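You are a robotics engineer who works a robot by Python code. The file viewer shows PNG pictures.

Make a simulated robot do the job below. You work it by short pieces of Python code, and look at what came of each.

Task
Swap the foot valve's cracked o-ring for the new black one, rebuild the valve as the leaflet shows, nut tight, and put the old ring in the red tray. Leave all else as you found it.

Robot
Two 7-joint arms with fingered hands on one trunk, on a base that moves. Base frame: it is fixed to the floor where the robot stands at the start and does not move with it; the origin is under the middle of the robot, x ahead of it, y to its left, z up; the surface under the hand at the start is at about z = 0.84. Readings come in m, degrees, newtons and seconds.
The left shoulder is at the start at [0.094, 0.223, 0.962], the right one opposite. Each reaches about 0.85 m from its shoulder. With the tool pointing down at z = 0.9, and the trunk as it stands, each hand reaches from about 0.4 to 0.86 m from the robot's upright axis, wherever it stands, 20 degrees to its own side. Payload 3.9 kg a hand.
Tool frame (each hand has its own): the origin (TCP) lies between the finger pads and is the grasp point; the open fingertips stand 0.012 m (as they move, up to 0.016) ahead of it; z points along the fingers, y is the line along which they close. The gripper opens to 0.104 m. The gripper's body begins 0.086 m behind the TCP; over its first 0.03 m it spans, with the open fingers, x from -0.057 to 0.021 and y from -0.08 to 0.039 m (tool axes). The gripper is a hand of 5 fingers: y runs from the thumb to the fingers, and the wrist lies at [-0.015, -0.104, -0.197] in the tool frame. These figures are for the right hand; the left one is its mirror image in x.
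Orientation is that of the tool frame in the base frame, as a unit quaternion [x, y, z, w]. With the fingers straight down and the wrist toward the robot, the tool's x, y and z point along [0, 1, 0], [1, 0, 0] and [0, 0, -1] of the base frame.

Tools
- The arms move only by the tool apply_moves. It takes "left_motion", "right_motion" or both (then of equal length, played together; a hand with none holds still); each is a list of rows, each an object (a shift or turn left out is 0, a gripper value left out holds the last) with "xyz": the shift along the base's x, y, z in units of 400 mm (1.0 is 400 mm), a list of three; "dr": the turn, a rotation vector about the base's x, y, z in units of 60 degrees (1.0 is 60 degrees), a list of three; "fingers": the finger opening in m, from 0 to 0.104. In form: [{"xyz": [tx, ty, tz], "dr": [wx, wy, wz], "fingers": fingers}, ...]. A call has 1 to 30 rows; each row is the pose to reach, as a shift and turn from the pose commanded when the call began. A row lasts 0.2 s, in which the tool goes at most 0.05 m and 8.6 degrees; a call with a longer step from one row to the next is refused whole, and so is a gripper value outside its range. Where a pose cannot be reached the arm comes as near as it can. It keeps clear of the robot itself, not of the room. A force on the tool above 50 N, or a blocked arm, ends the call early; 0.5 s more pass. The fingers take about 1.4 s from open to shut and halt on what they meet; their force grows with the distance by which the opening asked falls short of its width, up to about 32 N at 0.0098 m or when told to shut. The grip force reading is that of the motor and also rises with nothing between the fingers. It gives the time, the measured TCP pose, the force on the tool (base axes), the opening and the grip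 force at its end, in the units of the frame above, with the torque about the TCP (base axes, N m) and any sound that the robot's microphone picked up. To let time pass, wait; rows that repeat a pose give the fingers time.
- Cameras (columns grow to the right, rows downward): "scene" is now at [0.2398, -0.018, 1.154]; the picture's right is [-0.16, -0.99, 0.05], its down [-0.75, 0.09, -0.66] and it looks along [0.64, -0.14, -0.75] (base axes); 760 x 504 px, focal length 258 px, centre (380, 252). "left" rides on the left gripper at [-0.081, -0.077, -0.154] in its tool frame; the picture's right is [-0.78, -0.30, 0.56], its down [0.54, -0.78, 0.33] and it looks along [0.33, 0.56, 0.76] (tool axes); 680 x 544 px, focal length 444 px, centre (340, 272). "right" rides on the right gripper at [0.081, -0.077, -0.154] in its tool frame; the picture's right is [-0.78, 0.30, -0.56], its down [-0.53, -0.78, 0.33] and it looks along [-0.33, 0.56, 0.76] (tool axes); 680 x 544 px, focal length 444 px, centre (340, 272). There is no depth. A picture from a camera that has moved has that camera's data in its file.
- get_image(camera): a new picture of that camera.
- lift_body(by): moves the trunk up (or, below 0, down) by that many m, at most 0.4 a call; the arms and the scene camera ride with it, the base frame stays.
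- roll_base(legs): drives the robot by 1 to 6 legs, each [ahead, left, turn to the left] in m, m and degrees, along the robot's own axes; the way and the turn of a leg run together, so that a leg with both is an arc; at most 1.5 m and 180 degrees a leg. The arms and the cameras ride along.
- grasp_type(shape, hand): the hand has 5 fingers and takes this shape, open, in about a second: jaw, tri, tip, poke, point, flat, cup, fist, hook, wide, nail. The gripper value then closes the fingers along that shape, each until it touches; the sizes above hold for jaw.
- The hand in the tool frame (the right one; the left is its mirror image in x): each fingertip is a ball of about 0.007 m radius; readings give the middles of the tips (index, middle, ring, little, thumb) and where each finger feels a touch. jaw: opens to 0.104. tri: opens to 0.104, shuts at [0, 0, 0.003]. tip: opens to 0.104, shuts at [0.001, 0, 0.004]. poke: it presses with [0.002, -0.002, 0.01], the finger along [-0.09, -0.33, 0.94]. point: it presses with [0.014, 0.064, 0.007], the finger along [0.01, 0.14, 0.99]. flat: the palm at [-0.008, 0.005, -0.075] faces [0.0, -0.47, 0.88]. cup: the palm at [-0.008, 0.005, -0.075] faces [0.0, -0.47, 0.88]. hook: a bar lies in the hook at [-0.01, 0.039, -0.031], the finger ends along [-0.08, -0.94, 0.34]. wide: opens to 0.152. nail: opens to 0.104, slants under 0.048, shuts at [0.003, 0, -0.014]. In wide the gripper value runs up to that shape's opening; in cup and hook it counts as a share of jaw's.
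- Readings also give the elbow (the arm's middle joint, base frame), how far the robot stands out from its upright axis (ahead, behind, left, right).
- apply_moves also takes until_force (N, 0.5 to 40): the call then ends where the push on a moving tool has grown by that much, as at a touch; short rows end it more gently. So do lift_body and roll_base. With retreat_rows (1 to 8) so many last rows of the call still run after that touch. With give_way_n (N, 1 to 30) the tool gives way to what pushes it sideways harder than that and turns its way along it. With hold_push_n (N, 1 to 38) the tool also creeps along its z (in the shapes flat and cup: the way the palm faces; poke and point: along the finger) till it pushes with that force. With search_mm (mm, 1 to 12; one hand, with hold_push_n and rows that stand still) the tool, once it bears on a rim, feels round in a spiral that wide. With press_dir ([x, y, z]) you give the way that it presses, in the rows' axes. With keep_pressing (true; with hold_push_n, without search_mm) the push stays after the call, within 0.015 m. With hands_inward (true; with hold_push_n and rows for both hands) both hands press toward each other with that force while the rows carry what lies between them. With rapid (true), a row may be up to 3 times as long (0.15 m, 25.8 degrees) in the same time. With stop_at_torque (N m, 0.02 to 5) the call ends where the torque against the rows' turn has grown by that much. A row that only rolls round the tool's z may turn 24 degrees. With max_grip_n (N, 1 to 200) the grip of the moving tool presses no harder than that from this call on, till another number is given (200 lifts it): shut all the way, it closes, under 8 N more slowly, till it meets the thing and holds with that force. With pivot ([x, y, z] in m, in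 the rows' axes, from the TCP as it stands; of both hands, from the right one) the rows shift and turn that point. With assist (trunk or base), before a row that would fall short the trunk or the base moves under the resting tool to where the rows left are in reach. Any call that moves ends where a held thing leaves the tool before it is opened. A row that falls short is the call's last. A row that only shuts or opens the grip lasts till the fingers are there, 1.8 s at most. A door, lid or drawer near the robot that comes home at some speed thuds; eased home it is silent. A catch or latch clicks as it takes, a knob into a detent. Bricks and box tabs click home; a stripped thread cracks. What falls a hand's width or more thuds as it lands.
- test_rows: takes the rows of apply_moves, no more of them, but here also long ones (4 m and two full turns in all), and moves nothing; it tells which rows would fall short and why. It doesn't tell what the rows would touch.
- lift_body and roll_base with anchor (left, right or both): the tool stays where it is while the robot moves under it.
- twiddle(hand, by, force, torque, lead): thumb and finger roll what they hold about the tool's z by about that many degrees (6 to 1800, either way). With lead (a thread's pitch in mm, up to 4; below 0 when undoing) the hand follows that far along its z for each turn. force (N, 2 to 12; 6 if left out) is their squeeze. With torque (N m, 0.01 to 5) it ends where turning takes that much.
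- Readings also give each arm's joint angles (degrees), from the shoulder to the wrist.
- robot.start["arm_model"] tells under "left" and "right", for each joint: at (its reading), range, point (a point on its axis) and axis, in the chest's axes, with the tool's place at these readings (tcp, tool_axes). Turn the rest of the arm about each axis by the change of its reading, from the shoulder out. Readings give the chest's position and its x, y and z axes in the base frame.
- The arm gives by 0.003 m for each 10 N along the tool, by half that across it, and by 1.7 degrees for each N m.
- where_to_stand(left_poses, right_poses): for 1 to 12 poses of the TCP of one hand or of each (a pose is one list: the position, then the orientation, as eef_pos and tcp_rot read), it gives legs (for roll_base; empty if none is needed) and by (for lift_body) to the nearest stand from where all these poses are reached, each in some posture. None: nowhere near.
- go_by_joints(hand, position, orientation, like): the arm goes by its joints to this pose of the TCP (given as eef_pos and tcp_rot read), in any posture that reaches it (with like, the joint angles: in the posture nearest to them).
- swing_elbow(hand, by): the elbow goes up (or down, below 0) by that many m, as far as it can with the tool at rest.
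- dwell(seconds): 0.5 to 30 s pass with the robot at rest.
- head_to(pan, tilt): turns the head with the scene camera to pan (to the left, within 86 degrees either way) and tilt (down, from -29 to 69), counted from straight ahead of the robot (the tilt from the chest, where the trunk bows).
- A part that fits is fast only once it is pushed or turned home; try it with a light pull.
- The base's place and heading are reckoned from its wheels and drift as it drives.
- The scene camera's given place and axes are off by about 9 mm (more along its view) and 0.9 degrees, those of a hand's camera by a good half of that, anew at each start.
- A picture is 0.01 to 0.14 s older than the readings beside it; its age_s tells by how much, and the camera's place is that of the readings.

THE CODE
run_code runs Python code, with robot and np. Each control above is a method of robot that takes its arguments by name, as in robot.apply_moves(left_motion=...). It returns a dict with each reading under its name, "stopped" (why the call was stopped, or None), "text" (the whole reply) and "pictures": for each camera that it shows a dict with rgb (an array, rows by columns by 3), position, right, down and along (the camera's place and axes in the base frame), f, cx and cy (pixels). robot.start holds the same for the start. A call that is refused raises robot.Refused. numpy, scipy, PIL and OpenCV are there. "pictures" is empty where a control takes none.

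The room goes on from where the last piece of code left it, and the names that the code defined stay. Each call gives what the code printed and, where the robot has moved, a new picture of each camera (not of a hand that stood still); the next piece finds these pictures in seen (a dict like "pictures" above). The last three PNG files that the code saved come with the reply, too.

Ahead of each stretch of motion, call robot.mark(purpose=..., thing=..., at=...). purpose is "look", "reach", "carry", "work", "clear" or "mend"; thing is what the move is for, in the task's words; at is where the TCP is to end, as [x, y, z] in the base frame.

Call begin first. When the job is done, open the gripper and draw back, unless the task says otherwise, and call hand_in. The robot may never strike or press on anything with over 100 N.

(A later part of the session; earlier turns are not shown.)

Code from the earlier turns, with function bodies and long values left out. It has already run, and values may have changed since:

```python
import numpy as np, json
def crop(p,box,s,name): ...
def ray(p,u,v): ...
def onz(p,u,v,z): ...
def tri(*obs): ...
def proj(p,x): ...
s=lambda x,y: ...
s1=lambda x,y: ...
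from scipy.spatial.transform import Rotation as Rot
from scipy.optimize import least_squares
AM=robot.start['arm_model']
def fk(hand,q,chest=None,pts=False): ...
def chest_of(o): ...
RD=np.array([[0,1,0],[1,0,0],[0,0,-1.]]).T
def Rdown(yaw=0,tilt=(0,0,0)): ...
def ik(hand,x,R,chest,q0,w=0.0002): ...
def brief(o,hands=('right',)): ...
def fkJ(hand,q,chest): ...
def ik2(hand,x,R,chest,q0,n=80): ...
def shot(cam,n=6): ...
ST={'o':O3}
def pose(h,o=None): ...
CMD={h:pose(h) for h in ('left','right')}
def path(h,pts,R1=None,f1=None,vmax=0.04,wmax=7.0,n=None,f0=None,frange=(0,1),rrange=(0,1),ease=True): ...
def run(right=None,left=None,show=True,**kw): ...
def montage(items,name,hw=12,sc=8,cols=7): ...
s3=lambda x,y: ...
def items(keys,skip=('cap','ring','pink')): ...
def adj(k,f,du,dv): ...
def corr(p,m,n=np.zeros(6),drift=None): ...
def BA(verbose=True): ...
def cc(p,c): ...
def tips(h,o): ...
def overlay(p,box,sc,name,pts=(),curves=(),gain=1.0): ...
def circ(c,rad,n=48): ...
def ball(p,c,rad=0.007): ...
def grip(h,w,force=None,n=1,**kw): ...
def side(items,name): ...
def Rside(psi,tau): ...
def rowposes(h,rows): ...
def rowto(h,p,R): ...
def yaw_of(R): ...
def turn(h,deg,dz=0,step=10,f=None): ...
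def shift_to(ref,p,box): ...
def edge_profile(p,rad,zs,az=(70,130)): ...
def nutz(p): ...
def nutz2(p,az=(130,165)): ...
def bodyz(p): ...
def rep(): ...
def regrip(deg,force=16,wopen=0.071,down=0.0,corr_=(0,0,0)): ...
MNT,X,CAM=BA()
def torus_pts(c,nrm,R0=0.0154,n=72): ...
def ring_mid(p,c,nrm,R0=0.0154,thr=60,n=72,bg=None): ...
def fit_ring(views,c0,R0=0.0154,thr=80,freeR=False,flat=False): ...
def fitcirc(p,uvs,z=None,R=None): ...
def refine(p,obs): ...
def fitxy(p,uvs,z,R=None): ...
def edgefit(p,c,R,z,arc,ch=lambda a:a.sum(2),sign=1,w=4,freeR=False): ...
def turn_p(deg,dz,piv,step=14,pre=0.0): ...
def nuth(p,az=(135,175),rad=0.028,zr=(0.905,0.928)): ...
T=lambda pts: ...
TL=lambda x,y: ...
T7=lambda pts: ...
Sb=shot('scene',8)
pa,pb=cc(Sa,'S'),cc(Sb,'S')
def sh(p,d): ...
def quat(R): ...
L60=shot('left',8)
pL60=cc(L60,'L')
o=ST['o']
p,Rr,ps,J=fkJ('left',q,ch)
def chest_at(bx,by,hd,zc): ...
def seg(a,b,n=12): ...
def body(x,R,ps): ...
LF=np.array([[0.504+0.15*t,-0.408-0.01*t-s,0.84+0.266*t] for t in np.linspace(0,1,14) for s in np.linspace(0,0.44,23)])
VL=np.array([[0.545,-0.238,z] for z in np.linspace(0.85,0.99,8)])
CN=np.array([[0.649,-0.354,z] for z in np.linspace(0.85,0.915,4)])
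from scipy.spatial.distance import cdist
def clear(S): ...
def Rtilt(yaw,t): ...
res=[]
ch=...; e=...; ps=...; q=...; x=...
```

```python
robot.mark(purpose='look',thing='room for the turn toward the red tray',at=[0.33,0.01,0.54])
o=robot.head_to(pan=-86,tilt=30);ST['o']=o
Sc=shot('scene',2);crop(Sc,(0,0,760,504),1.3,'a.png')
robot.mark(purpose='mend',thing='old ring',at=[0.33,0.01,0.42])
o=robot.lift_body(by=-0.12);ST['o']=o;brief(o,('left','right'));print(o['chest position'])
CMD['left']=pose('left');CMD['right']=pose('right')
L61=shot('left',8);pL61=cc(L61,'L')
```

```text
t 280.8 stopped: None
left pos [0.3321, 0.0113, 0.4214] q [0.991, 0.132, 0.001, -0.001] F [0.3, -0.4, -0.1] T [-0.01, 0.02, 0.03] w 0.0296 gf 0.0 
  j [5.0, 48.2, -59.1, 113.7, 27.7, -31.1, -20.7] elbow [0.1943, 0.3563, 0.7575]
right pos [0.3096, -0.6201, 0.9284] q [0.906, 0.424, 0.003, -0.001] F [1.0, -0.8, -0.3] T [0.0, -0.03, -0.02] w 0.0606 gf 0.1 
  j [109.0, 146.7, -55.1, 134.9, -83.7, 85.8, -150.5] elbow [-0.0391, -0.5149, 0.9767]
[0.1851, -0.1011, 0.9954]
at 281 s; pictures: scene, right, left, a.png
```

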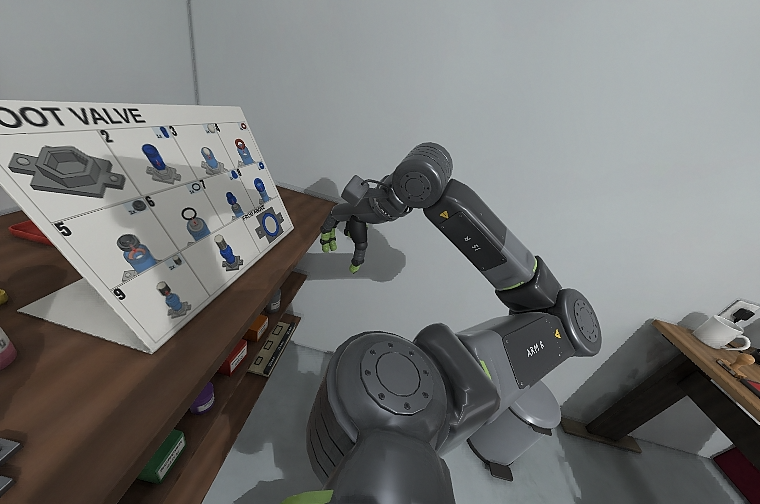

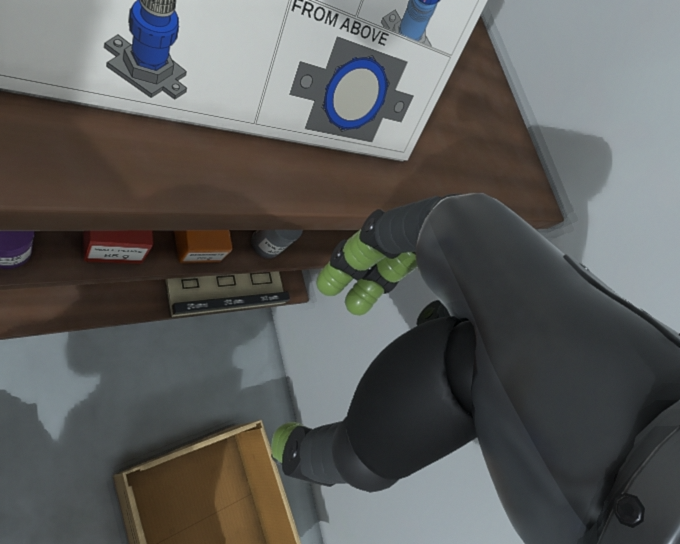

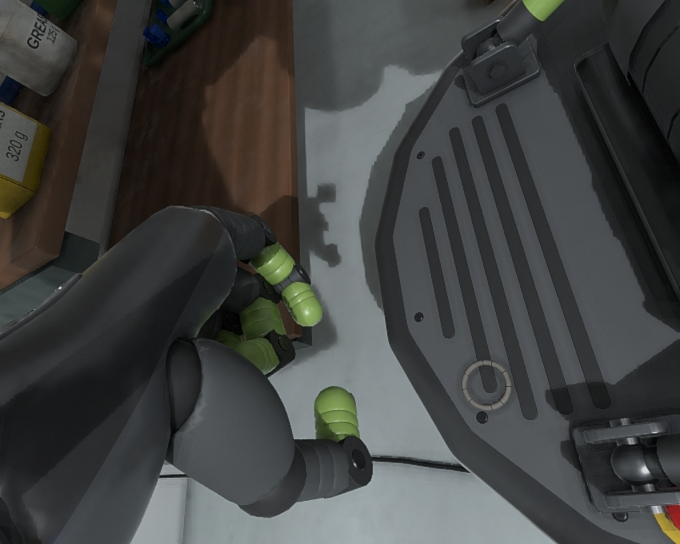

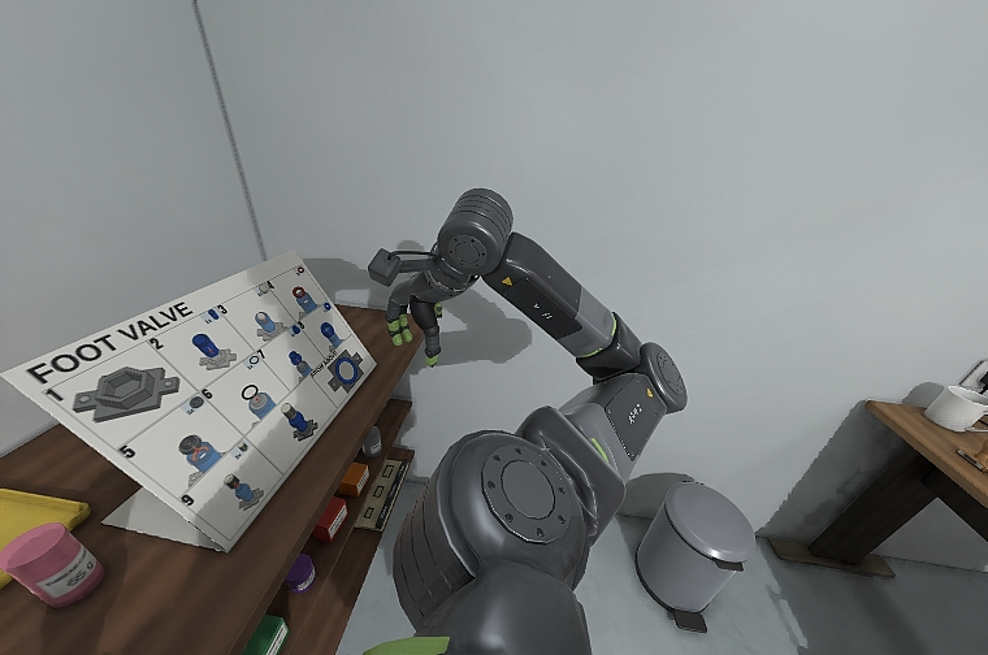

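```python
pc=cc(Sc,'S');Sd=shot('scene',2);pd_=cc(Sd,'S')
print('table corner',tri((pc,666,309),(pd_,653,319)))
print('foot',onz(pc,768/1.3,540/1.3,0).round(2),onz(pc,893/1.3,575/1.3,0).round(2),'table edge',onz(pc,987/1.3,505/1.3,0.72).round(2))
print('bin pedal',onz(pc,692/1.3,628/1.3,0.02).round(2))
print('tri ring',tri((pL60,525.3,401.0),(pL61,487,385),(pa,335.8,482.2)))
def ring_bright(p,c,R0=0.0156):
    g=np.array(p['rgb'],float);g=g[...,0]
    from scipy.ndimage import map_coordinates
    out=[]
    for a in np.linspace(0,2*np.pi,48,endpoint=False):
        d=np.array([np.cos(a),np.sin(a),0]);rs=np.linspace(R0-0.005,R0+0.005,41)
        uv=np.array([proj(p,c+r*d) for r in rs]);v=map_coordinates(g,[uv[:,1]-0.5,uv[:,0]-0.5],order=1)
        w=np.clip(v-(v.max()+np.percentile(v,30))/2,0,None)
        if v.max()-np.percentile(v,30)>15: out.append((uv*w[:,None]).sum(0)/w.sum())
    return np.array(out)
def fit_old(views,c0,freeR=True):
    x=np.r_[c0,0.0156]
    for _ in range(3):
        ms=[ring_bright(p,x[:3],x[3]) for p in views]
        def f(y):
            r=[]
            for p,m in zip(views,ms):
                for u,v in m:
                    q=onz(p,u,v,y[2]);r.append((np.linalg.norm(q[:2]-y[:2])-y[3])*1000)
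            return np.r_[r,(y[3]-0.0156)*(1e2 if freeR else 1e6)]
        rr=least_squares(f,x,x_scale=.001,loss='soft_l1',f_scale=0.2);x=rr.x
    return x,np.sqrt(np.mean(rr.fun**2))
c0=tri((pL60,525.3,401.0),(pL61,487,385),(pa,335.8,482.2))[0]
print(fit_old([pL60,pL61],c0),fit_old([pL61],c0,False),fit_old([pL60],c0,False))
xo=fit_old([pL60,pL61],c0)[0]
side([(pL61,(440,340,540,440),6,dict(gain=1.5,curves=[circ(xo[:3],xo[3])]))],'a.png')
print(ST['o']['left_fingertips'])
```

```text
table corner (array([-0.8894, -1.0346,  0.7495]), [0.0019643660159504917, 0.0019643660159504328])
foot [-0.98 -1.05  0.  ] [-1.4  -0.97  0.  ] table edge [-0.92 -0.74  0.72]
bin pedal [-0.52 -0.71  0.02]
tri ring (array([0.3168, 0.0038, 0.2504]), [0.0008077523860151006, 0.000623700879490182, 0.00019424440180585187])
(array([0.3215, 0.0009, 0.2337, 0.0168]), np.float64(0.19747860652230842)) (array([0.3142, 0.0058, 0.26  , 0.0156]), np.float64(0.1003211954337798)) (array([0.3152, 0.0047, 0.2638, 0.0156]), np.float64(0.12930681129258295))
[[-0.0026, 0.0218, -0.0138], [0.0085, -0.0029, -0.0485], [0.0246, -0.0074, -0.0562], [0.0365, -0.009, -0.0611], [-0.0024, -0.0225, -0.0151]]
at 281 s; pictures: a.png
```

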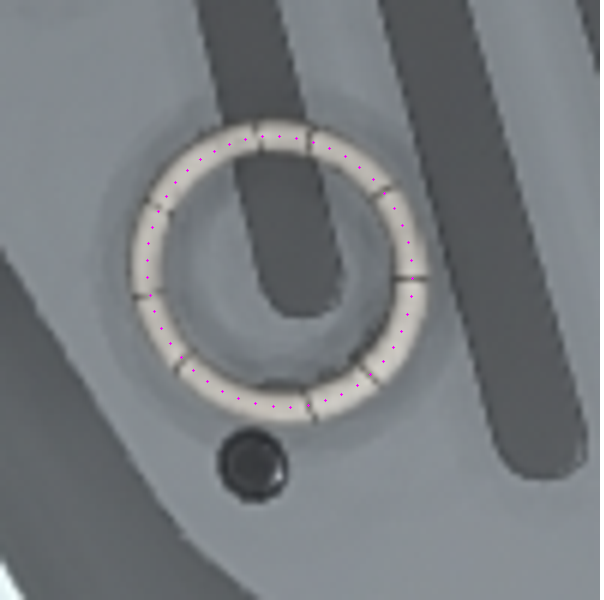

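```python
RL=Rdown(-75);c=np.array([0.3155,0.0048,0.255])
T=c-0.0156*RL[:,1]+0.0025*RL[:,0]
robot.mark(purpose='mend',thing='old ring',at=[float(T[0]),float(T[1]),0.295])
rows=path('left',[[T[0],T[1],0.295]],R1=RL,f1=0.016,vmax=0.035)
r=robot.test_rows(left_motion=rows+[rowto('left',[T[0],T[1],0.238],RL)]);print(r['text'][:300])
o=run(left=rows,until_force=4) if False else run(left=rows)
L62=shot('left',8);pL62=cc(L62,'L')
print(o['left_fingertips'],tips('left',o).round(4))
```

```text
left hand would fall short: row 6 (row 6: the arm would meet the robot's body; short by 0.01 m and 0.0 degrees; no clear posture reaches the last pose from here; it does with the base -0.1 m ahead and 0.0 to the left; with assist the robot looks for a place from which the rows are in reach)
left fin
t 282.3 stopped: None
left pos [0.3136, 0.0205, 0.2953] q [0.991, 0.132, 0.0, -0.001] F [-0.1, -0.1, 0.0] T [0.0, 0.02, -0.05] w 0.0191 gf 1.0 
  j [13.1, 38.5, -73.0, 82.9, 36.7, -9.9, -29.8] elbow [0.2217, 0.3107, 0.7187]
  > left joints allow a turn about the tool's z of: [40.0, -60.0]
[[-0.0029, 0.0167, -0.0142], [0.009, -0.0037, -0.0472], [0.0254, -0.0071, -0.0544], [0.0368, -0.0086, -0.0615], [-0.0021, -0.0182, -0.0149]] [[0.3152 0.0036 0.3095]
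 [0.3213 0.0263 0.3425]
 [0.3363 0.0339 0.3497]
 [0.3469 0.0383 0.3568]
 [0.3068 0.0375 0.3102]]
at 282 s; pictures: scene, left
```

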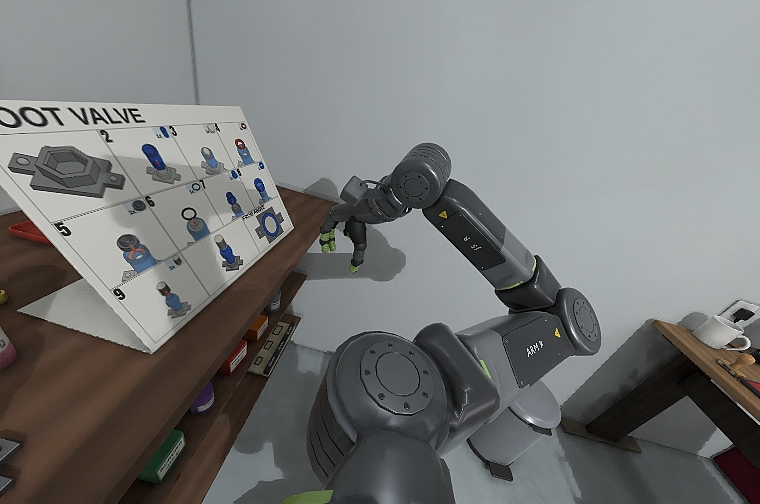

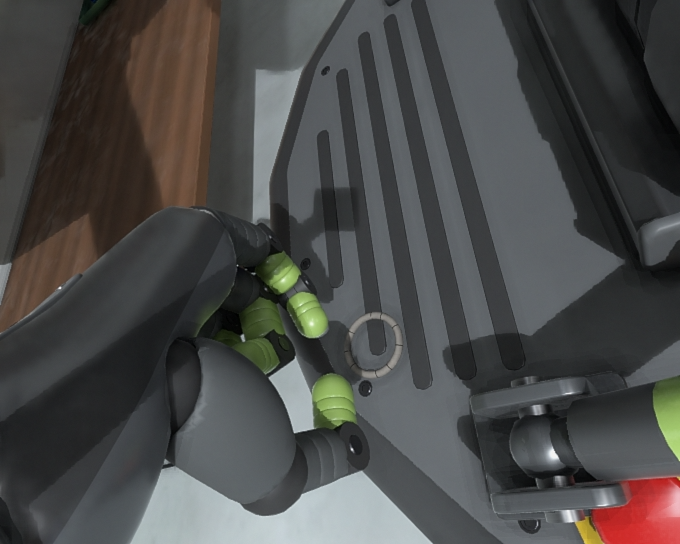

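```python
c0=tri((pL60,525.3,401.0),(pL61,487,385),(pL62,374.3,345.5))[0];print(c0)
print(fit_old([pL60,pL61,pL62],c0),fit_old([pL61,pL62],c0),fit_old([pL62],c0,False))
print('screw',tri((pL60,522,425.5),(pL61,482.3,417.5),(pL62,365.6,388.3)))
print('screw2',tri((pL60,466.2,344),(pL61,419,317),(pL62,305.3,264)))
print('screw3',tri((pL60,462.5,208),(pL61,421,155.5),(pL62,325.8,70.3)))
import re
def lowest(x,y,R,h='left',lo=0.22,hi=0.29):
    for _ in range(8):
        m=(lo+hi)/2
        r=robot.test_rows(**{h+'_motion':[rowto(h,[x,y,0.30],R),rowto(h,[x,y,m],R)]})
        if 'fall short' in r['text']: lo=m;t=r['text']
        else: hi=m
    return hi
print('lowest',lowest(T[0],T[1],RL))
for zz in (0.25,0.245,0.24,0.23,0.22):
    print(zz,robot.test_rows(left_motion=[rowto('left',[T[0],T[1],zz],RL)])['text'][:140])
```

```text
[0.3166 0.0037 0.2515]
(array([0.3171, 0.0032, 0.2524, 0.0159]), np.float64(1.1910371379196678)) (array([0.3147, 0.005 , 0.2575, 0.0156]), np.float64(1.3246953910054593)) (array([0.3177, 0.0019, 0.2502, 0.0156]), np.float64(1.6577428095677837))
screw (array([0.3254, 0.0244, 0.2505]), [0.0007300527623634059, 0.0011411577865814934, 0.0005617161772599555])
screw2 (array([ 0.3595, -0.0618,  0.2496]), [0.0008440133100068851, 0.0011846078822227084, 0.00043534430912623047])
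screw3 (array([ 0.3283, -0.218 ,  0.2492]), [0.0010759524711481986, 0.001375094088082905, 0.000509376806977704])
lowest 0.24488281250000002
0.25 every row is in reach
left fingertips at the last pose, as now bent (base frame): [[0.314, 0.004, 0.263], [0.321, 0.026, 0.296], [0.335, 0.0
0.245 left hand would fall short: row 1 (row 1: the arm would meet the robot's body; short by 0.003 m and 0.0 degrees; no clear posture reaches th
0.24 left hand would fall short: row 1 (row 1: the arm would meet the robot's body; short by 0.007 m and 0.0 degrees; no clear posture reaches th
0.23 left hand would fall short: row 1 (row 1: the arm would meet the robot's body; short by 0.018 m and 0.0 degrees; no clear posture reaches th
0.22 left hand would fall short: row 1 (row 1: the arm would meet the robot's body; short by 0.027 m and 0.0 degrees; no clear posture reaches th
at 282 s; pictures: scene
```

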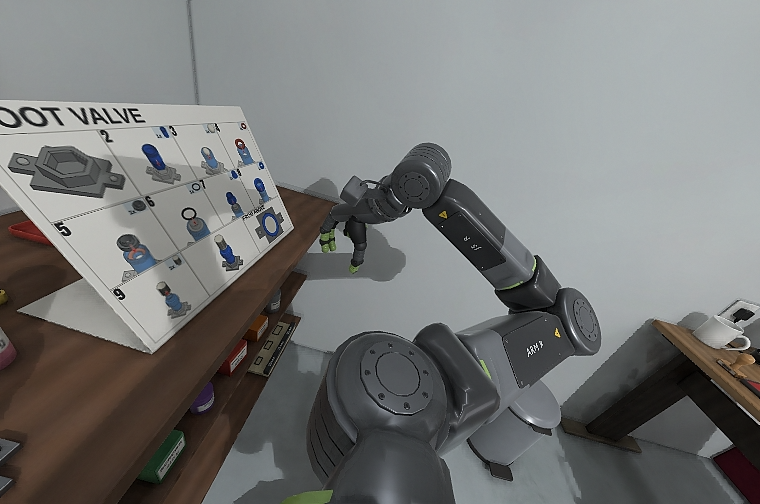

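```python
c=onz(pL62,374.3,345.5,0.252);print(c)
T=c-0.0156*RL[:,1]+0.0025*RL[:,0]+0.0008*RL[:,1]
robot.mark(purpose='mend',thing='old ring',at=[float(T[0]),float(T[1]),0.243])
rows=path('left',[[T[0],T[1],0.275],[T[0],T[1],0.2505]],R1=RL,n=5)
o=run(left=rows,until_force=3)
L63=shot('left',8);pL63=cc(L63,'L')
print(o['left_fingertips'],tips('left',o).round(4))
side([(pL63,(260,270,420,450),5,dict(gain=1.3,curves=[circ(c,0.0156)],pts=list(tips('left',o)[[0,4]])))],'a.png')
```

```text
[0.3163 0.0034 0.252 ]
t 284.6 stopped: None
left pos [0.3151, 0.0174, 0.2487] q [0.991, 0.132, 0.0, -0.001] F [0.5, -0.3, -0.5] T [-0.02, -0.02, -0.01] w 0.0155 gf 0.1 
  j [20.6, 32.6, -85.0, 68.4, 42.2, -0.3, -28.7] elbow [0.2542, 0.2833, 0.6986]
  > left joints allow a turn about the tool's z of: [40.0, -60.0]
[[-0.0022, 0.0161, -0.0131], [0.009, -0.0037, -0.0472], [0.0254, -0.0071, -0.0544], [0.0368, -0.0086, -0.0615], [-0.0018, -0.0159, -0.0149]] [[0.3172 0.0013 0.2618]
 [0.3228 0.0232 0.2959]
 [0.3378 0.0308 0.3031]
 [0.3484 0.0352 0.3102]
 [0.3092 0.0322 0.2636]]
at 285 s; pictures: scene, left, a.png
```

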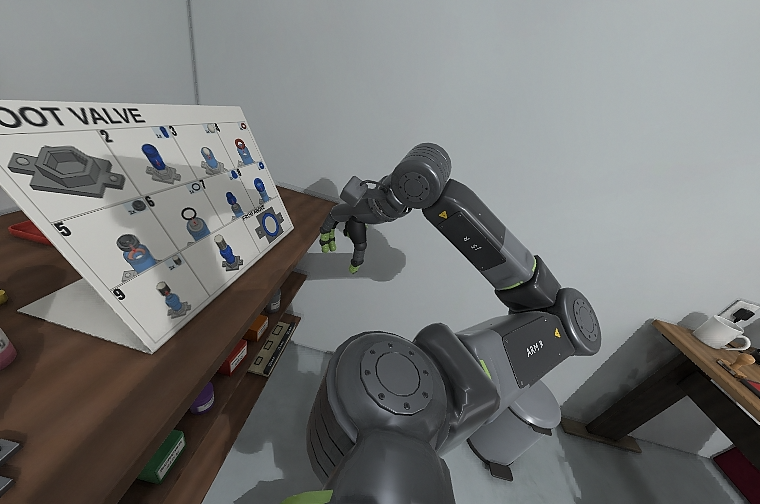

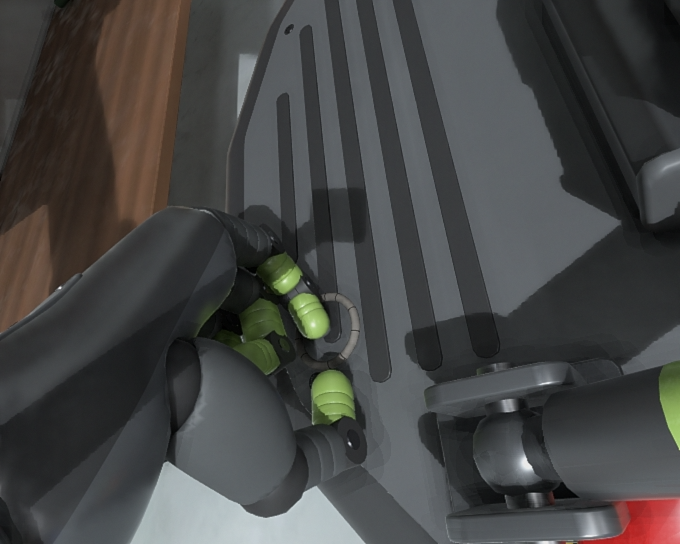

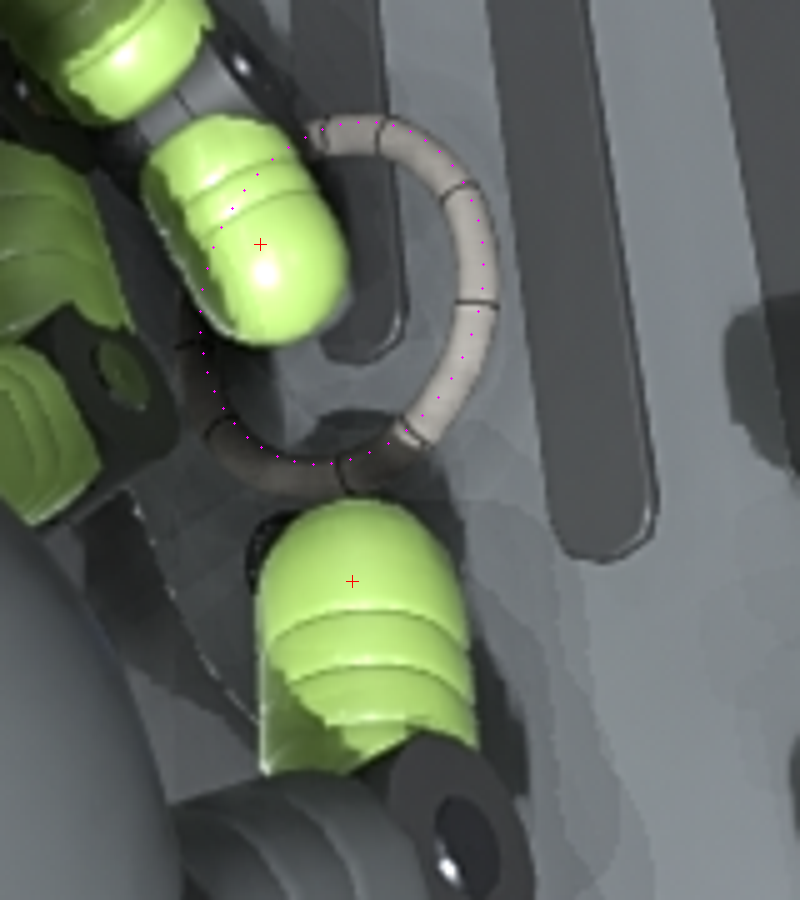

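```python
robot.mark(purpose='mend',thing='old ring',at=[float(T[0]),float(T[1]),0.243])
o=run(left=[{'xyz':[0,0,0]}]*6,hold_push_n=3)
print(o['left_fingertips'],tips('left',o).round(4))
L64=shot('left',4);pL64=cc(L64,'L')
side([(pL64,(260,270,420,450),5,dict(gain=1.3,curves=[circ(c,0.0156)],pts=list(tips('left',o)[[0,4]])))],'a.png')
```

```text
t 286.6 stopped: None
left pos [0.3147, 0.0186, 0.2463] q [0.991, 0.132, 0.0, -0.001] F [0.4, -0.6, 0.3] T [-0.01, 0.03, 0.01] w 0.0155 gf 0.0 
  j [21.1, 32.0, -86.1, 67.3, 42.5, 0.5, -28.3] elbow [0.2588, 0.278, 0.6989]
  > left hand out of reach, approached as far as the arm can: row 4 (row 4: the arm would meet the robot's body; short by 0.0 m and 0.0 degrees)
  > left joints allow a turn about the tool's z of: [0.0, 0.0]
[[-0.0022, 0.0161, -0.0131], [0.009, -0.0037, -0.0472], [0.0254, -0.0071, -0.0544], [0.0368, -0.0086, -0.0615], [-0.0018, -0.0159, -0.0149]] [[0.3168 0.0025 0.2594]
 [0.3224 0.0244 0.2935]
 [0.3374 0.032  0.3007]
 [0.348  0.0364 0.3078]
 [0.3088 0.0334 0.2612]]
at 287 s; pictures: scene, left, a.png
```

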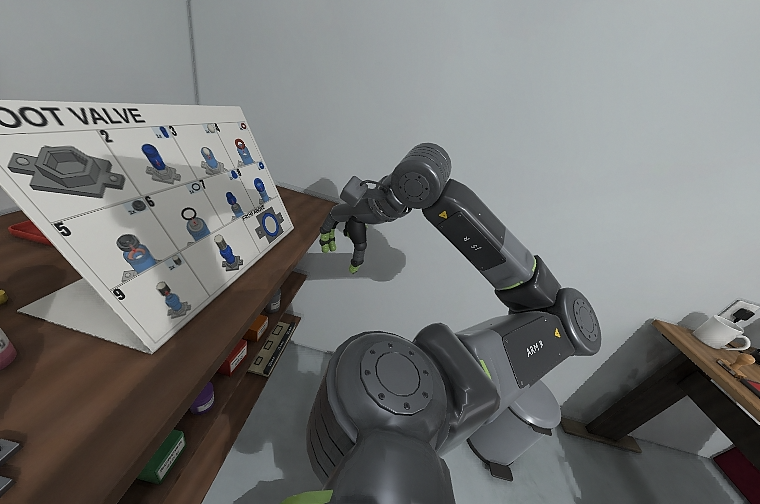

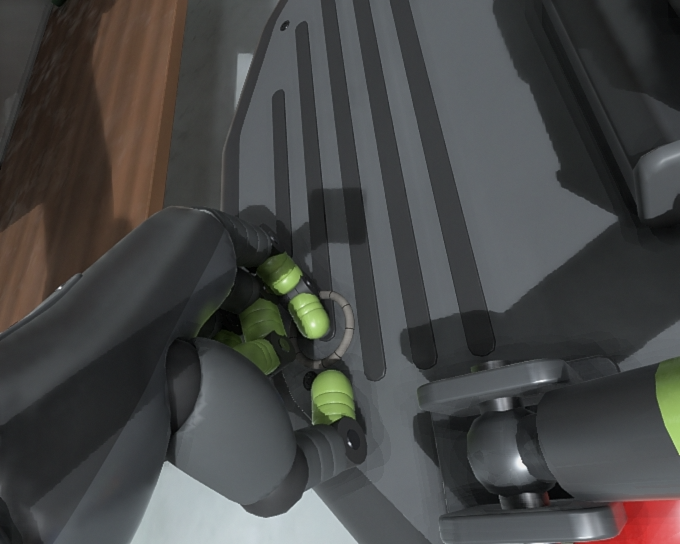

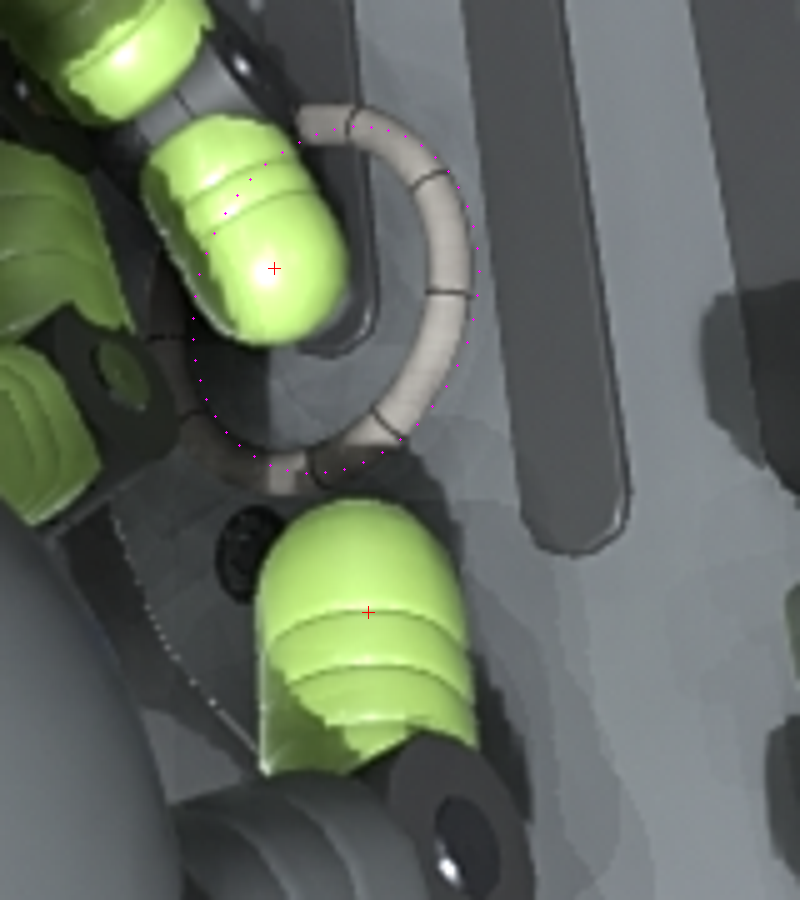

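```python
CMD['left']=pose('left');P0=CMD['left'][0].copy()
B=np.array([0.1393,-0.1015,0])
def short(x,R,h='left'):
    r=robot.test_rows(**{h+'_motion':[rowto(h,[P0[0],P0[1],0.27],RL),rowto(h,[x[0],x[1],0.28],R),rowto(h,x,R)]})['text']
    m=re.search(r'row 3: ([^;]*); short by ([0-9.]+) m',r)
    return (float(m.group(2)),m.group(1)) if m else (0,r[:60])
ix=RL@np.array([-0.0022,0.0161,-0.0131])
def lowest_index(xy,lo=0.19,hi=0.262):
    for _ in range(7):
        m=(lo+hi)/2
        s=short([xy[0]-ix[0],xy[1]-ix[1],m],RL)
        if s[1].startswith('every'): hi=m
        else: lo=m
    return hi+ix[2]
import time;t0=time.time()
u=(c-B)[:2];u/=np.linalg.norm(u);print(u,np.linalg.norm((c-B)[:2]))
for rad in (0.205,0.225,0.235,0.245,0.255,0.265,0.275,0.285,0.295):
    print(rad,(B[:2]+rad*u).round(3),round(lowest_index(B[:2]+rad*u),4))
print(time.time()-t0)
```

```text
[0.8603 0.5097] 0.20570325961633343
0.205 [0.316 0.003] 0.2577
0.225 [0.333 0.013] 0.2577
0.235 [0.341 0.018] 0.2577
0.245 [0.35  0.023] 0.2577
0.255 [0.359 0.028] 0.2571
0.265 [0.367 0.034] 0.2571
0.275 [0.376 0.039] 0.2526
0.285 [0.384 0.044] 0.225
0.295 [0.393 0.049] 0.2037
21.946290969848633
at 287 s; pictures: scene
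```

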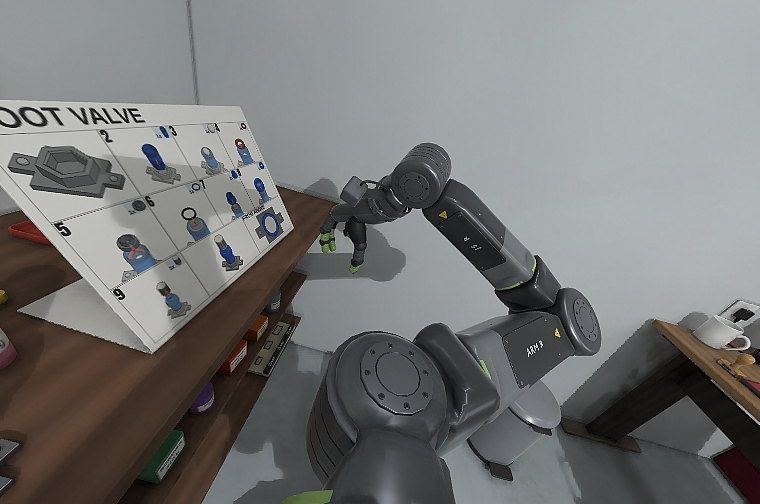

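```python
for z in (0.05,0.0,-0.007):
    print(z,robot.where_to_stand(left_poses=[[0.42,0.25,z]+quat(Rdown(-20))])['text'])
# edge radius by azimuth (index tip centre at deck-top height + 0, binary search on radius)
def edge_r(az,zc=0.24):
    u=np.array([np.cos(np.radians(az)),np.sin(np.radians(az))]);lo,hi=0.25,0.32
    for _ in range(6):
        m=(lo+hi)/2;xy=B[:2]+m*u
        if short([xy[0]-ix[0],xy[1]-ix[1],zc-ix[2]],RL)[1].startswith('every'): hi=m
        else: lo=m
    return hi
for az in (20,30,40,50,60): print(az,round(edge_r(az,0.248),4))
def Redge(az,th):
    # tool y radially outward at azimuth az, tool z leaning inward by th
    return Rtilt(az,-th)
for az in (20,30,45):
  for th in (30,45):
    R=Redge(az,th);u=np.array([np.cos(np.radians(az)),np.sin(np.radians(az)),0])
    G=B+0.272*u+[0,0,0.252];x=G-R@np.array([-0.002,0,-0.009])
    rows=[rowto('left',[P0[0],P0[1],0.29],RL),rowto('left',x+0.03*u+[0,0,0.05],R),rowto('left',x,R)]
    print(az,th,x.round(3),robot.test_rows(left_motion=rows)['text'][:260].replace('\n',' | '))
```

```text
0.05 legs: None
by: None
0.0 legs: None
by: None
-0.007 legs: None
by: None
20 0.2773
30 0.2795
40 0.2817
50 0.2839
60 0.2872
20 30 [ 0.39  -0.008  0.244] every row is in reach | left fingertips at the last pose, as now bent (base frame): [[0.409, -0.005, 0.247], [0.405, 0.006, 0.286], [0.401, 0.022, 0.295], [0.399, 0.033, 0.301], [0.384, -0.013, 0.265]]
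20 45 [ 0.388 -0.009  0.246] every row is in reach | left fingertips at the last pose, as now bent (base frame): [[0.408, -0.006, 0.243], [0.413, 0.009, 0.281], [0.411, 0.026, 0.289], [0.411, 0.037, 0.295], [0.387, -0.012, 0.267]]
30 30 [0.37  0.034 0.244] every row is in reach | left fingertips at the last pose, as now bent (base frame): [[0.388, 0.041, 0.247], [0.382, 0.051, 0.286], [0.375, 0.066, 0.295], [0.372, 0.076, 0.301], [0.365, 0.028, 0.265]]
30 45 [0.368 0.033 0.246] every row is in reach | left fingertips at the last pose, as now bent (base frame): [[0.387, 0.04, 0.243], [0.389, 0.055, 0.281], [0.384, 0.071, 0.289], [0.382, 0.083, 0.295], [0.368, 0.03, 0.267]]
45 30 [0.327 0.089 0.244] every row is in reach | left fingertips at the last pose, as now bent (base frame): [[0.343, 0.1, 0.247], [0.334, 0.109, 0.286], [0.324, 0.121, 0.295], [0.318, 0.131, 0.301], [0.323, 0.082, 0.265]]
45 45 [0.326 0.088 0.246] every row is in reach | left fingertips at the last pose, as now bent (base frame): [[0.342, 0.099, 0.243], [0.34, 0.115, 0.281], [0.331, 0.129, 0.289], [0.326, 0.139, 0.295], [0.326, 0.085, 0.267]]
at 287 s; pictures: scene
```

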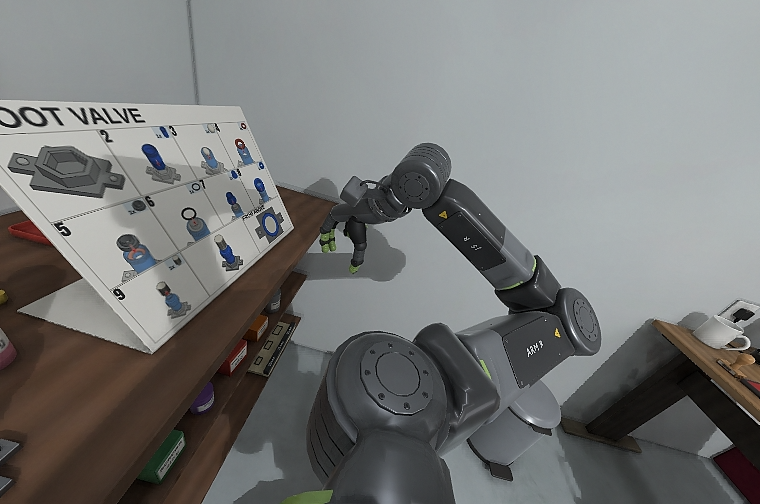

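```python
print(MNT)
def cam_in_tool(p,o):
    x,R=pose('left',o)
    return R.T@(np.array(p['position'])-x),np.array([R.T@np.array(p[k]) for k in('right','down','along')])
print(cam_in_tool(pL64,ST['o']),cam_in_tool(L64,ST['o']))
def camL(pic,x,R):
    q=dict(pic);A=np.array([[-0.78,-0.30,0.56],[0.54,-0.78,0.33],[0.33,0.56,0.76]])
    x0,R0=pose('left');A=np.array([R0.T@np.array(pic[k]) for k in('right','down','along')])
    q['position']=x+R@np.array([-0.081,-0.077,-0.154])
    for k,a in zip(('right','down','along'),A): q[k]=R@a
    return cc(q,'L')
xT=np.array([T[0],T[1],0.2468])
q64=camL(L64,xT,RL)
tp=xT+np.array(ST['o']['left_fingertips'])@RL.T
uv=[(260+u/5,270+v/5) for u,v in ((340,122),(430,180),(447,292),(388,424),(315,470),(240,462),(168,338))]
Pp=np.array([onz(q64,u,v,0.252) for u,v in uv])
rr=least_squares(lambda y:np.linalg.norm(Pp[:,:2]-y[:2],axis=1)-y[2],[0.316,0.003,0.0156]);print(rr.x,rr.fun.round(4))
cN=np.r_[rr.x[:2],0.252];print('ring in tool',RL.T@(cN-xT))
side([(q64,(260,270,420,450),5,dict(gain=1.3,curves=[circ(cN,rr.x[2])],pts=list(tp[[0,4]])))],'a.png')
```

```text
{'S': array([ 0.0029,  0.0082,  0.0045,  0.0046, -0.0131, -0.0007]), 'R': array([ 0.0065, -0.0018, -0.0084,  0.0015,  0.0027,  0.0026]), 'L': array([ 0.0024, -0.0066, -0.0063, -0.0095, -0.0023,  0.0099])}
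(array([-0.088 , -0.0752, -0.1605]), array([[-0.7693, -0.3035,  0.5623],
       [ 0.5405, -0.7783,  0.3194],
       [ 0.3407,  0.5496,  0.7628]])) (array([-0.0805, -0.0761, -0.1549]), array([[-0.7753, -0.2971,  0.5573],
       [ 0.5361, -0.7761,  0.3322],
       [ 0.3337,  0.5564,  0.761 ]]))
[0.3184 0.0029 0.0158] [ 0.0001  0.0001 -0.0003  0.      0.0002 -0.     -0.0002]
ring in tool [-0.0006  0.0158 -0.0052]
at 287 s; pictures: a.png
```

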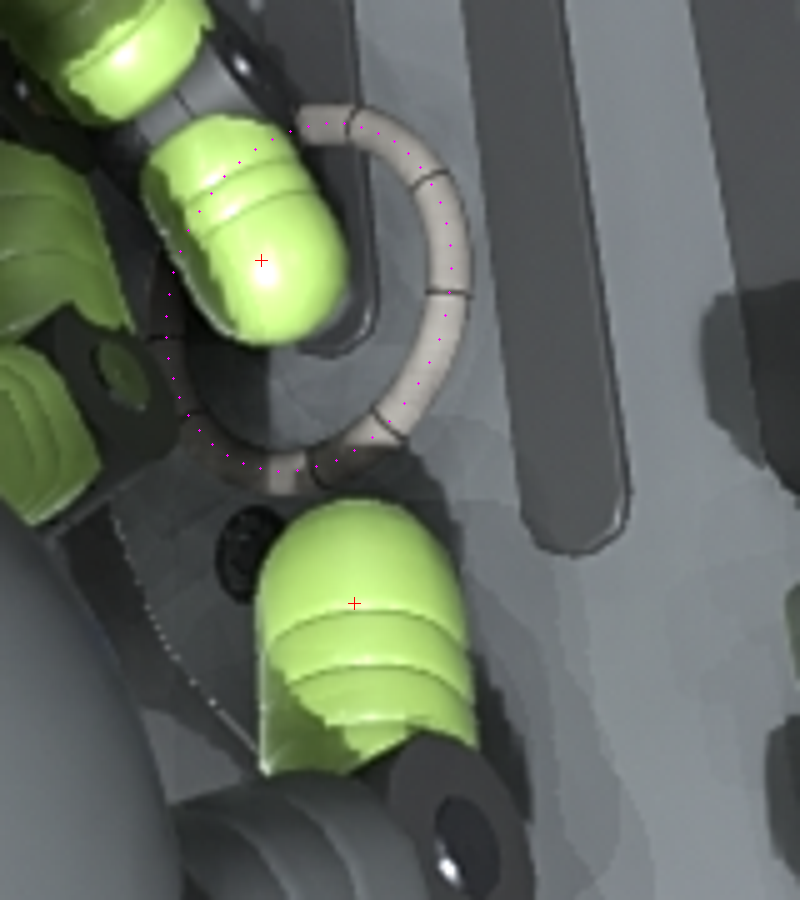

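```python
CMD['left']=(xT.copy(),RL.copy())
robot.mark(purpose='mend',thing='old ring',at=list(map(float,xT)))
R5=RL@Rot.from_euler('x',-5,degrees=True).as_matrix()
pv=np.array([0,0,-0.008]);x5=xT+RL@pv-R5@pv+[0,0,-0.001]
r1=rowto('left',x5,R5);r1['fingers']=0.009
r2=dict(r1);r2['fingers']=0.0
o=run(left=[r1,r1,r2,r2,r2],max_grip_n=5)
CMD['left']=(x5,R5)
print(o['left_fingertips'])
L65=shot('left',4);q65=camL(L65,x5,R5)
side([(q65,(260,270,420,450),5,dict(gain=1.5,curves=[circ(cN,0.0158)]))],'a.png')
```

```text
t 287.4 stopped: None
left pos [0.3144, 0.0182, 0.2458] q [0.992, 0.128, -0.001, 0.017] F [0.5, -0.4, -0.6] T [-0.01, -0.04, -0.03] w 0.0118 gf 4.8 
  j [24.1, 32.0, -92.0, 65.7, 44.0, 5.2, -25.9] elbow [0.2726, 0.2832, 0.6979]
  > left hand out of reach, approached as far as the arm can: row 1 (row 1: the arm would meet the robot's body; short by 0.001 m and 3.0 degrees)
  > left joints allow a turn about the tool's z of: [50.0, -70.0]
[[-0.0029, 0.0121, -0.0147], [0.0094, -0.005, -0.0471], [0.0246, -0.0061, -0.0564], [0.0359, -0.0077, -0.062], [-0.0026, -0.0135, -0.0167]]
at 287 s; pictures: scene, left, a.png
```

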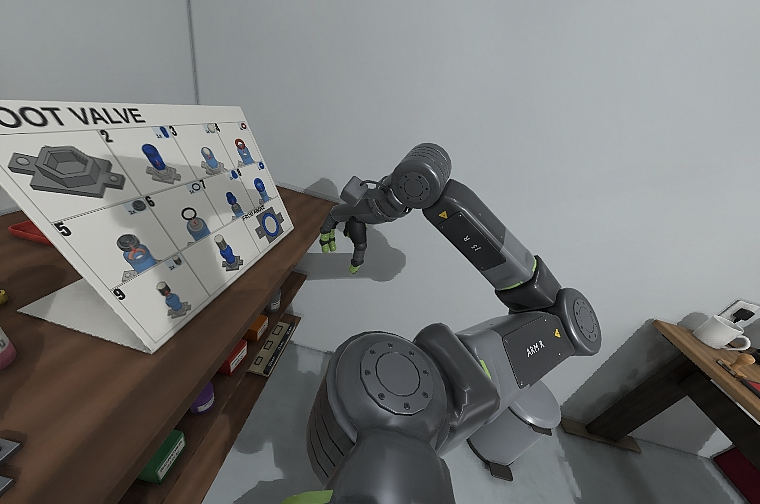

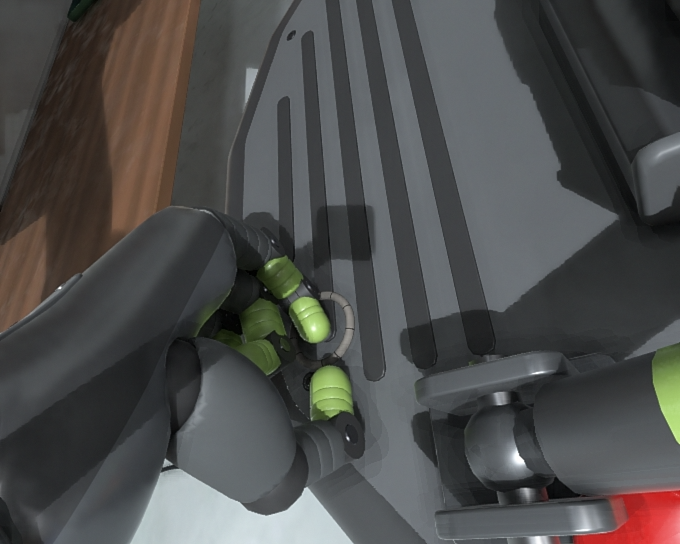

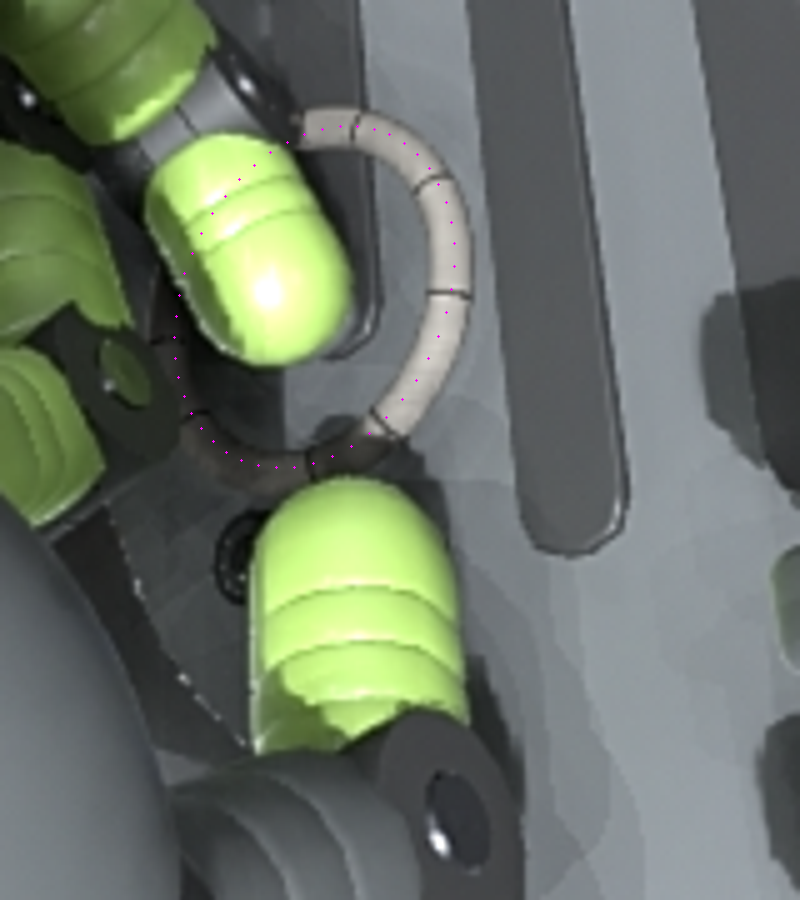

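```python
CMD['left']=pose('left')
o=run(left=[{'xyz':[0,0,0],'fingers':0.0}]*4,max_grip_n=5)
print(o['left_fingertips'])
L66=shot('left',4);x66,R66=pose('left');q66=camL(L66,x66,R66)
side([(q66,(260,270,420,450),5,dict(gain=1.5,curves=[circ(cN,0.0158)]))],'a.png')
```

```text
t 289.1 stopped: None
left pos [0.3145, 0.018, 0.2462] q [0.992, 0.128, -0.001, 0.016] F [-0.3, -0.4, 0.3] T [0.03, 0.02, 0.02] w 0.0 gf 5.5 
  j [24.1, 32.0, -92.1, 65.7, 44.0, 5.2, -25.9] elbow [0.2684, 0.2808, 0.6988]
  > left joints allow a turn about the tool's z of: [100.0, -70.0]
[[-0.0049, 0.0034, -0.0135], [0.0088, -0.0045, -0.0533], [0.0253, -0.0063, -0.0608], [0.0358, -0.0079, -0.0666], [-0.003, -0.0084, -0.0157]]
at 289 s; pictures: scene, left, a.png
```

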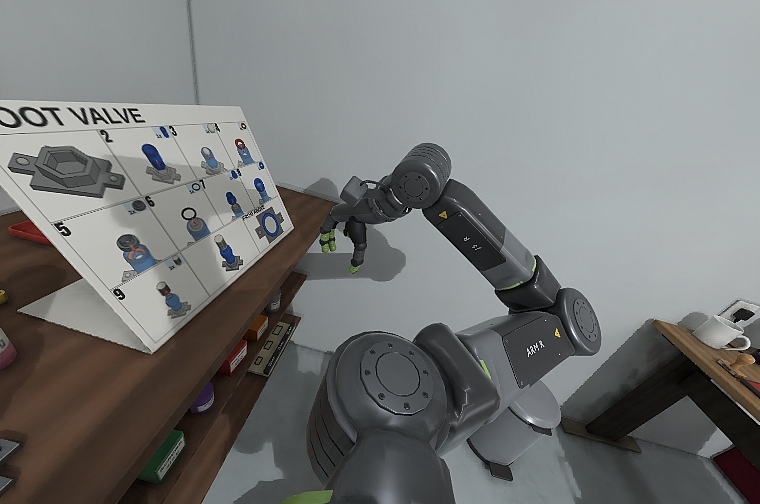

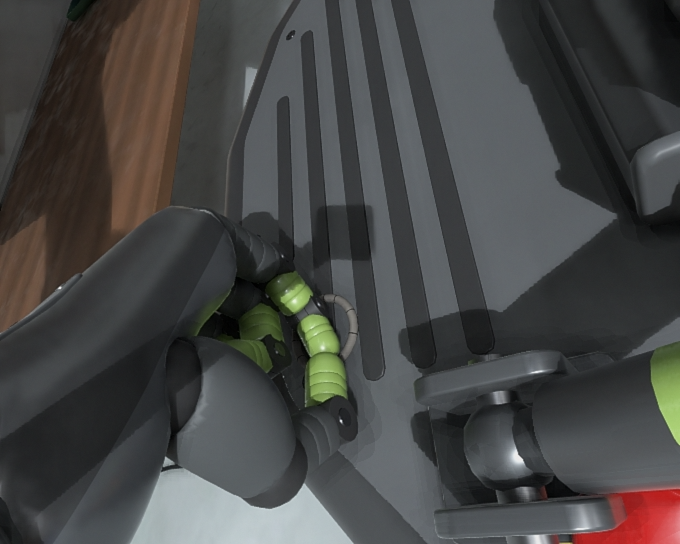

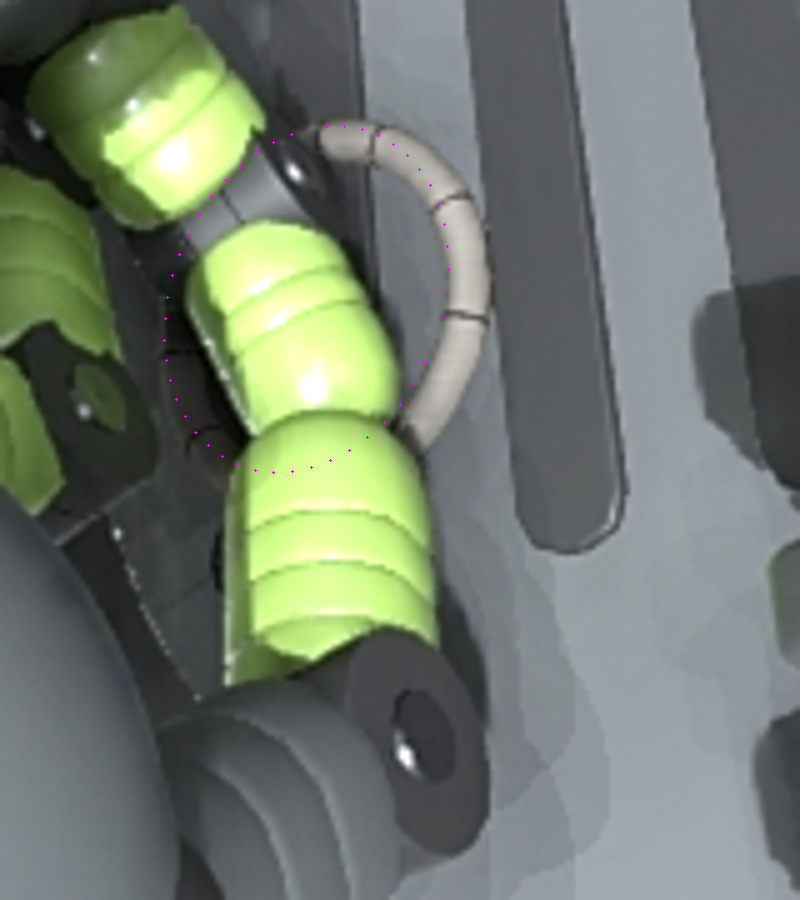

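```python
CMD['left']=pose('left');P0=CMD['left'][0].copy();Rnow=CMD['left'][1].copy()
ft=np.array(ST['o']['left_fingertips']);ixs=ft[0]
def ok_at(x,R,u):
    r=robot.test_rows(left_motion=[rowto('left',[P0[0],P0[1],0.29],Rnow),rowto('left',x+0.03*u+[0,0,0.05],R),rowto('left',x+0.02*u,R),rowto('left',x,R)])['text']
    return r.startswith('every'),r
def edge_r2(az,zc,th=45):
    u=np.array([np.cos(np.radians(az)),np.sin(np.radians(az)),0]);R=Redge(az,th);lo,hi=0.262,0.294
    for _ in range(6):
        m=(lo+hi)/2
        if ok_at(B+m*u+[0,0,zc]-R@ixs,R,u)[0]: hi=m
        else: lo=m
    return hi
for az in (10,20,25,30,35,40,50): print(az,[round(edge_r2(az,z),4) for z in (0.246,0.236)])
side([(pL60,(410,240,570,520),3.4,dict(gain=2.0,curves=[circ(B+[0,0,0.25],0.268,240)])),(pL61,(360,200,540,520),3,dict(gain=2.0,curves=[circ(B+[0,0,0.25],0.268,240)]))],'a.png')
```

```text
10 [0.2785, 0.284]
20 [0.2785, 0.284]
25 [0.2785, 0.2845]
30 [0.2785, 0.2845]
35 [0.2785, 0.2845]
40 [0.2785, 0.2845]
50 [0.279, 0.285]
at 289 s; pictures: scene, a.png
```

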